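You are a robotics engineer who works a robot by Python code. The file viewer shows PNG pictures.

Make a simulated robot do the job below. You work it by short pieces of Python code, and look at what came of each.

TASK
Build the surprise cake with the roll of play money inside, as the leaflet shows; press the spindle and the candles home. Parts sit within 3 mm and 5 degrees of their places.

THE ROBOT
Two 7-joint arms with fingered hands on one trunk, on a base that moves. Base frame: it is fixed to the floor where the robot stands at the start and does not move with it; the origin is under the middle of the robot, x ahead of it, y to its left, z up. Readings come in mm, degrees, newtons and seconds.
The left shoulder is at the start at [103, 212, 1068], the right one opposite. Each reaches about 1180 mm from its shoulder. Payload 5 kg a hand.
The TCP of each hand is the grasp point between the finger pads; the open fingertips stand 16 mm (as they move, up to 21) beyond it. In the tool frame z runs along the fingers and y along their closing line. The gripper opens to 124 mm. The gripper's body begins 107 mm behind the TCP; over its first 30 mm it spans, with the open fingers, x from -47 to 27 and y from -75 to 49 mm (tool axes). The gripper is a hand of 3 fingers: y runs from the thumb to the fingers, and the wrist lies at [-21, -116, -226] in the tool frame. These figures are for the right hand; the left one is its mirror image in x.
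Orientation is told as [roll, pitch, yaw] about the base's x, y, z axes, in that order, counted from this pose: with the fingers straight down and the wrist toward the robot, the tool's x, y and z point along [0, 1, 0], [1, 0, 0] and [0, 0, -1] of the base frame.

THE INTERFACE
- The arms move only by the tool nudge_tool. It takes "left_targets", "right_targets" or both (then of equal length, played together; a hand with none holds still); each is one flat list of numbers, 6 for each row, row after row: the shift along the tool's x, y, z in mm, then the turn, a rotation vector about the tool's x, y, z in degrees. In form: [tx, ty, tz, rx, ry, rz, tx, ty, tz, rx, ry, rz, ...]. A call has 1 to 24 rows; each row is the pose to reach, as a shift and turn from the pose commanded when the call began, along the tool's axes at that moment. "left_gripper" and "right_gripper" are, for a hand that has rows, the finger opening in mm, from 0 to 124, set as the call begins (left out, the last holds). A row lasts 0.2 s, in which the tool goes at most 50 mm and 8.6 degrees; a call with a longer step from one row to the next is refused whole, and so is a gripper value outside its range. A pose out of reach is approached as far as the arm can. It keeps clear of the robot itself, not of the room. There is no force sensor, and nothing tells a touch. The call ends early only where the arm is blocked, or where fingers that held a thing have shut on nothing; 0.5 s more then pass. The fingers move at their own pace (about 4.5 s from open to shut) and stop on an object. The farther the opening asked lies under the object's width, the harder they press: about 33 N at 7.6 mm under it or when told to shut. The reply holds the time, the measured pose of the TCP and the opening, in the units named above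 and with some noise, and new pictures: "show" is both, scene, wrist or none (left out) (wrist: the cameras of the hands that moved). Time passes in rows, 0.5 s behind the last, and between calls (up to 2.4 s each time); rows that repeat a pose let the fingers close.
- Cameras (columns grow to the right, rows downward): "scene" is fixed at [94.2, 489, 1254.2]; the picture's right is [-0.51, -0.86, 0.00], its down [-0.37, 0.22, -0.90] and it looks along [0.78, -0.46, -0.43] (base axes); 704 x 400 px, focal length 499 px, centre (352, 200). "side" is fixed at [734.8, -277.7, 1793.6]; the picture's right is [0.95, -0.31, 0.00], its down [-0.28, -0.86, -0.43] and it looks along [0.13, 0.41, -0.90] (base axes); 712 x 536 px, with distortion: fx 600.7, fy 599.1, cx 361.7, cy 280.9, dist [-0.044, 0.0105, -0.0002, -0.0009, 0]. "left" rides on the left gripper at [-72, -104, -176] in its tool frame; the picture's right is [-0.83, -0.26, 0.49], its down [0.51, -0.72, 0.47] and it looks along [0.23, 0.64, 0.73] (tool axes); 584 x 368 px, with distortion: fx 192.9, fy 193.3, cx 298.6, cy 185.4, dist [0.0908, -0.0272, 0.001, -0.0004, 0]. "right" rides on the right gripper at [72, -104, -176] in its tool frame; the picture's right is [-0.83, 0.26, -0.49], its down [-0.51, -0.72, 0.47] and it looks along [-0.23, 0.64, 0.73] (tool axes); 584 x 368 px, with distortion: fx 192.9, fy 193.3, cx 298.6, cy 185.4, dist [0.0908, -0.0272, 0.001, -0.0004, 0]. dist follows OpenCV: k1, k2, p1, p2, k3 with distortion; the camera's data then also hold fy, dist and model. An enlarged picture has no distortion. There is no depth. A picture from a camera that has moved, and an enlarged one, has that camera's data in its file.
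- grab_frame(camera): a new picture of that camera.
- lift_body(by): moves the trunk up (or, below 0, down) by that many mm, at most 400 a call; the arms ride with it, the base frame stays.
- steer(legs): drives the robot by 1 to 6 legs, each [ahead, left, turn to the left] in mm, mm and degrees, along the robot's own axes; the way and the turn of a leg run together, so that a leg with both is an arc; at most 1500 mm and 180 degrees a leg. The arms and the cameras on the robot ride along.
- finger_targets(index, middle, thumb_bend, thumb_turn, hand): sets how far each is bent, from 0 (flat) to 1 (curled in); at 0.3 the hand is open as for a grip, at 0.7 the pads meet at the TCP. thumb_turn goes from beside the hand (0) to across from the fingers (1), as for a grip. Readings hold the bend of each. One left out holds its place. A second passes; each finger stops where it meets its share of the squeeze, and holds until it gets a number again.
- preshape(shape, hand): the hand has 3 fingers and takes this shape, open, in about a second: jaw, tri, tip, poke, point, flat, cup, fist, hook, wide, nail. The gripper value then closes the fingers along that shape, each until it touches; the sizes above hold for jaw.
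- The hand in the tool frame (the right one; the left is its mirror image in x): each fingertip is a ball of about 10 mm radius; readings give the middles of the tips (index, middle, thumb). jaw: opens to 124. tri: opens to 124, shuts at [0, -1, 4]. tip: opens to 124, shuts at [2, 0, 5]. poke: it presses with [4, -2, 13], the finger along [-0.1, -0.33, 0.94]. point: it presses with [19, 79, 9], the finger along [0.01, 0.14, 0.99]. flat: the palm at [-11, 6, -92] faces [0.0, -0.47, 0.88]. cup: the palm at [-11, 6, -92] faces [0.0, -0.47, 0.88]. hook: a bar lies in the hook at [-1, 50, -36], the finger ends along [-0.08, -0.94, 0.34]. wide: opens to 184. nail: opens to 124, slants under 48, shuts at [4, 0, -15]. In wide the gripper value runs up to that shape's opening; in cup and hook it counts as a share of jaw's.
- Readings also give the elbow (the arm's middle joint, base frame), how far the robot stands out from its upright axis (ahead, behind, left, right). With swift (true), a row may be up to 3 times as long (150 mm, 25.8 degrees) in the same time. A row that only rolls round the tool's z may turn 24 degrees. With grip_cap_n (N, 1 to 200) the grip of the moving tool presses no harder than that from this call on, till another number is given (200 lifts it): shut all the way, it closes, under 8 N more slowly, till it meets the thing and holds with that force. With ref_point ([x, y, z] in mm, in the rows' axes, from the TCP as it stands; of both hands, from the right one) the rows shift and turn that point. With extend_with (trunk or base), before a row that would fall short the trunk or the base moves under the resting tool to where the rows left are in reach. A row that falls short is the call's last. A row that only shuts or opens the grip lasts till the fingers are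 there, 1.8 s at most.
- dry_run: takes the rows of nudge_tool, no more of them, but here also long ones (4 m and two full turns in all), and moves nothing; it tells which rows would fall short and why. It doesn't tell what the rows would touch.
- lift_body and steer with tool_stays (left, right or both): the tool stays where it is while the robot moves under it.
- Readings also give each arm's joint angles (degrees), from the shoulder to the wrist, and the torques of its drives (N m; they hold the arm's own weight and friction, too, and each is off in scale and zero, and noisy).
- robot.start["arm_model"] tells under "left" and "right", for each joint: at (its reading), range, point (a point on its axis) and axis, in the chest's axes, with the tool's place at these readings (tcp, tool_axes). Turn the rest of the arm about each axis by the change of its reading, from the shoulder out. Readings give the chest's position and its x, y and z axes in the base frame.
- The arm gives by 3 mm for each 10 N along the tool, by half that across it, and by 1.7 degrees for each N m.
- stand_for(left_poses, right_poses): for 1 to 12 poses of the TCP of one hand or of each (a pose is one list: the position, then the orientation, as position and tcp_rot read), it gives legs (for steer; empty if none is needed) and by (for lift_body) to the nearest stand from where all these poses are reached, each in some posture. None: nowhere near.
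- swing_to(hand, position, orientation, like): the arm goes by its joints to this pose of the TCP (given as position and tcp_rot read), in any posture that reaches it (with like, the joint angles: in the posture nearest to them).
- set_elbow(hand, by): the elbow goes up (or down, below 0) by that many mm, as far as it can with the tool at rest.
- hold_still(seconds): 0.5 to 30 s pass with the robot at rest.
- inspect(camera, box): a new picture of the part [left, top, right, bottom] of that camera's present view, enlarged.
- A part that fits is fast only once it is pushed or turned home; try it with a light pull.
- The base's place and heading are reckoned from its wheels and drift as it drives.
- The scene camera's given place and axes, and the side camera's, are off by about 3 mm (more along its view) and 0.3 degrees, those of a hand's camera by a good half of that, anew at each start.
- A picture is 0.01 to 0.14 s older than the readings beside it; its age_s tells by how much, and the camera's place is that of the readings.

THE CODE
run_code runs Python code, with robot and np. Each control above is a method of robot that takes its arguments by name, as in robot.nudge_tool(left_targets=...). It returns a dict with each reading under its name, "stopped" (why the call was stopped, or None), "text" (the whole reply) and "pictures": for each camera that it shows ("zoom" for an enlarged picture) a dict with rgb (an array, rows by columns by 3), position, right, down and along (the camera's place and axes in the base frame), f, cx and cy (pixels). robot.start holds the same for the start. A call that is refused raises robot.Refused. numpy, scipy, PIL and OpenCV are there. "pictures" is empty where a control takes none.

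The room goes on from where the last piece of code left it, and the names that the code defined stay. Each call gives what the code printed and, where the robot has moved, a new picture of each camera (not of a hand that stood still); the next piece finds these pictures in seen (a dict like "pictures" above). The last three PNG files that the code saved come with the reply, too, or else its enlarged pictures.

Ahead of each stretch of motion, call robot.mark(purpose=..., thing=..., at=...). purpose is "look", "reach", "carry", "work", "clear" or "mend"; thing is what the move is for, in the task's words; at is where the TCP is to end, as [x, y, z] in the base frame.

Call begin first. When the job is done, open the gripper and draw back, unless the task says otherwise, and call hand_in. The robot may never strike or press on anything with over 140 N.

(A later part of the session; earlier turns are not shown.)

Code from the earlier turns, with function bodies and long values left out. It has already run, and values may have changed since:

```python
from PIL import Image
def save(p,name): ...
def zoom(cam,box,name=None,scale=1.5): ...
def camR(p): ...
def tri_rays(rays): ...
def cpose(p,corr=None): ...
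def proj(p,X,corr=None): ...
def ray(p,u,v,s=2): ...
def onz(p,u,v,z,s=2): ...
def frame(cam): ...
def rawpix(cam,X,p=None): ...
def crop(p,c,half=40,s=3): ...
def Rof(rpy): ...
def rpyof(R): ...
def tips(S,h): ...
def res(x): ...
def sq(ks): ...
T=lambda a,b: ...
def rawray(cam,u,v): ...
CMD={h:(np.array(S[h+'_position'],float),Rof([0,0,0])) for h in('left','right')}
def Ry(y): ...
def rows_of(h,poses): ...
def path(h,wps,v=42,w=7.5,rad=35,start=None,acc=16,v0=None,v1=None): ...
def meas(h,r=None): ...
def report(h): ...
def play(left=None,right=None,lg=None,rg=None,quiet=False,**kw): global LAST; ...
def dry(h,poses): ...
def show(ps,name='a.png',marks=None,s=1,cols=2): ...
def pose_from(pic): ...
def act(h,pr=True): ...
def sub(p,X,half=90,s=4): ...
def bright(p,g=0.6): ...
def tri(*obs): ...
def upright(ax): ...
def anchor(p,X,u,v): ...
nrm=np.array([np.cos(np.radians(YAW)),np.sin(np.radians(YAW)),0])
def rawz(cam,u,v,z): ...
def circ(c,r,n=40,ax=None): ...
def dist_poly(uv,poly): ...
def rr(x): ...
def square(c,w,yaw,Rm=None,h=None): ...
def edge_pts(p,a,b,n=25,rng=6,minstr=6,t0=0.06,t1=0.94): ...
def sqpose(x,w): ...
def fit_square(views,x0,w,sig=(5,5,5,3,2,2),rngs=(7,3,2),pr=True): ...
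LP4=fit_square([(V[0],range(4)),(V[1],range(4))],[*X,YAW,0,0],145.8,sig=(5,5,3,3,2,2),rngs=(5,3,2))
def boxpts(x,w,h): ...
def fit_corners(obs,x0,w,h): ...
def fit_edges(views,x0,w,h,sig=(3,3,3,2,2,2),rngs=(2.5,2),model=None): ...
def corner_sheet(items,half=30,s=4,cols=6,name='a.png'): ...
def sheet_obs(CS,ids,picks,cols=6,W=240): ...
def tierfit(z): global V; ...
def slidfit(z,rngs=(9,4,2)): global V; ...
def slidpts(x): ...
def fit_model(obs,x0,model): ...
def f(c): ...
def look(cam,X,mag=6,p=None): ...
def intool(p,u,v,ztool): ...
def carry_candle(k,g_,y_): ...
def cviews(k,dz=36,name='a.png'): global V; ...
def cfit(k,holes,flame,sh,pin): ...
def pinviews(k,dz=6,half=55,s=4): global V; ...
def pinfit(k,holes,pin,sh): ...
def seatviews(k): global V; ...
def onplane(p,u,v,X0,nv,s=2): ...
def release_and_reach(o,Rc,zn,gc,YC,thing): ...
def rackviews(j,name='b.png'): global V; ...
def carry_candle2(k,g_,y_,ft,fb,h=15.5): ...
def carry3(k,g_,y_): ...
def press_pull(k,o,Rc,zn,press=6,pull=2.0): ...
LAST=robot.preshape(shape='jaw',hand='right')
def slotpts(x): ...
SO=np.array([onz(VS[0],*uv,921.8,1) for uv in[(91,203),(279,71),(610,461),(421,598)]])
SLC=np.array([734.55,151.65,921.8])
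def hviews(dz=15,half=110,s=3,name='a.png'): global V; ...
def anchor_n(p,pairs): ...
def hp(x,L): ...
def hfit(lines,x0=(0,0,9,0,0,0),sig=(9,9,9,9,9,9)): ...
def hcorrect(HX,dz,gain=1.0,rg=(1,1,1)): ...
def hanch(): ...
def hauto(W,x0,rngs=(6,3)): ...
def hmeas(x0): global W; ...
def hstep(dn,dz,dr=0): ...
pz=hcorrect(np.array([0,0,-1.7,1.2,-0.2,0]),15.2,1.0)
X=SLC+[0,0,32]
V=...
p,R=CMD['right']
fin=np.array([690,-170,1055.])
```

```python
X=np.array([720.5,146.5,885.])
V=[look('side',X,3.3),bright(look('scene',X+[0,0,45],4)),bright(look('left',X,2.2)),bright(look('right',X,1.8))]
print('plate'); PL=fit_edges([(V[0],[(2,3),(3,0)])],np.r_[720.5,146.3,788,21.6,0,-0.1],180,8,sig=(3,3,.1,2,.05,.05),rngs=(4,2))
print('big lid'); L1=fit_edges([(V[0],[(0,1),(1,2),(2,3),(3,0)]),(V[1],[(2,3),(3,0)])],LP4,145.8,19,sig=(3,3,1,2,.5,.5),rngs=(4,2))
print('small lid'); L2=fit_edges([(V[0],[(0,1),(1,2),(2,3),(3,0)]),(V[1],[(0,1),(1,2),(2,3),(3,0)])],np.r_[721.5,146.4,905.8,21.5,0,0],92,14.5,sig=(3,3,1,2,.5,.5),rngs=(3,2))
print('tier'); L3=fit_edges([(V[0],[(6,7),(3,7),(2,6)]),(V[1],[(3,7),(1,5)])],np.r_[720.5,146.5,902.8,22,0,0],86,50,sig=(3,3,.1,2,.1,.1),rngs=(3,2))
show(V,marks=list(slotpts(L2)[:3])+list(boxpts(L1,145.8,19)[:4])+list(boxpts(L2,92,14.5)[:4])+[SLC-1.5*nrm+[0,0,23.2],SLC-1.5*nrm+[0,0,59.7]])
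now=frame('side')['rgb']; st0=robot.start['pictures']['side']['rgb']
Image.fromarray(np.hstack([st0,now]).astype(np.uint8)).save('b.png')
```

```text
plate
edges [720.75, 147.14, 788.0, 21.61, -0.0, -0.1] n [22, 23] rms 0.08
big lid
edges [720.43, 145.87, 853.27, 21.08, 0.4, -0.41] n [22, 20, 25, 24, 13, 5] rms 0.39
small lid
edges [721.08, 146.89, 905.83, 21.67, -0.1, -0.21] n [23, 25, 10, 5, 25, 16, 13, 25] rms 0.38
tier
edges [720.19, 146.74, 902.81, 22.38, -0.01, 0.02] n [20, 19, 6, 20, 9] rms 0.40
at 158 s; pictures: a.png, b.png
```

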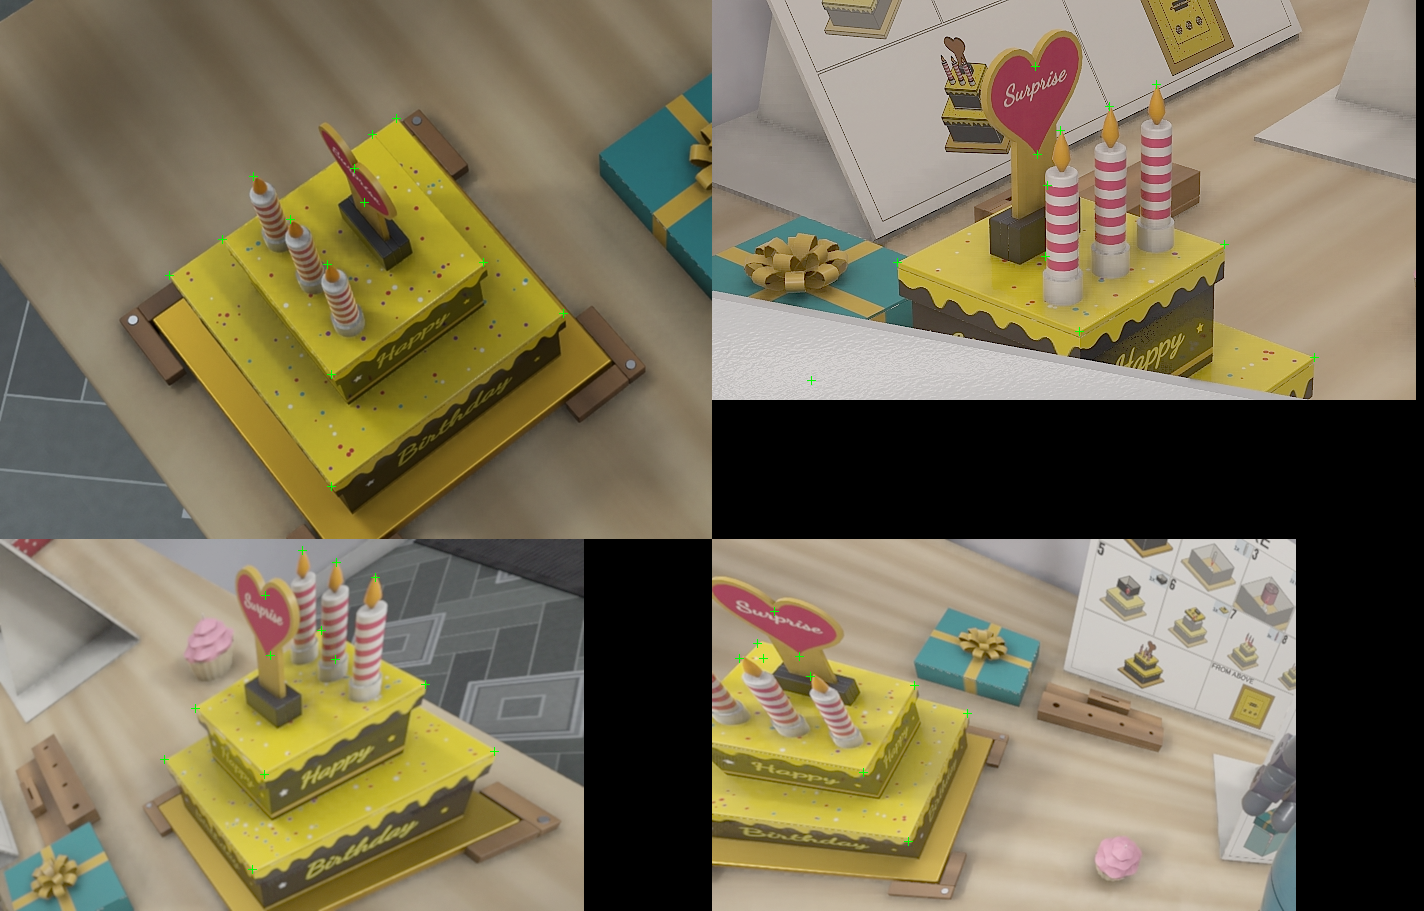

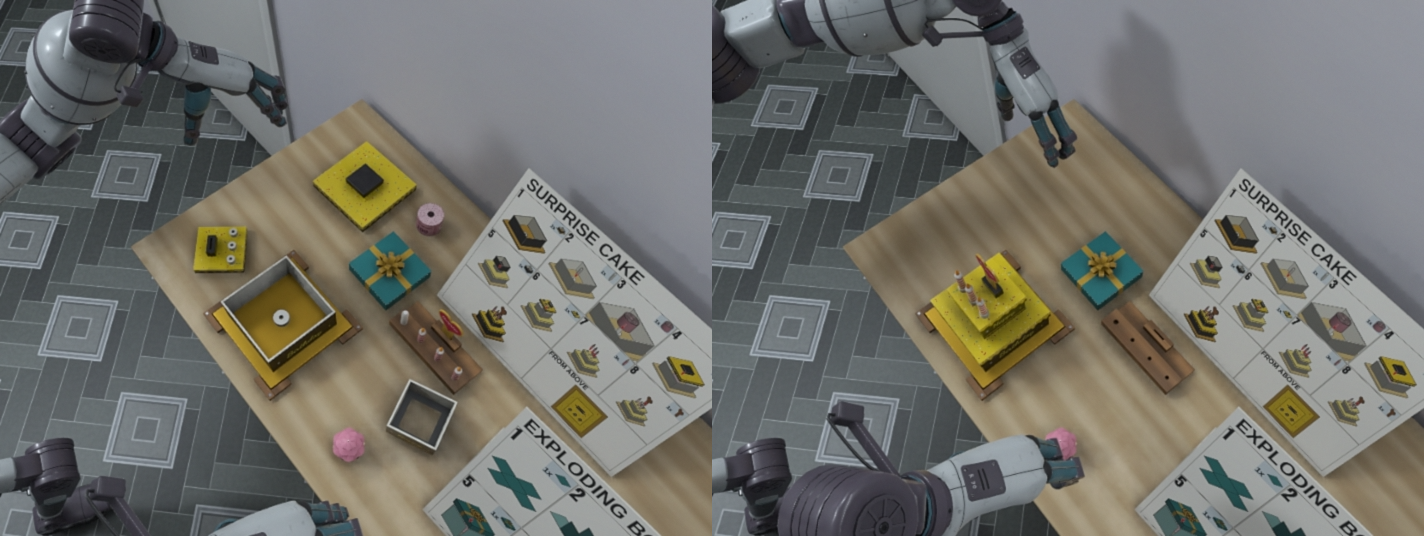

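Request:
hand_in()

```text
Handed in.
```

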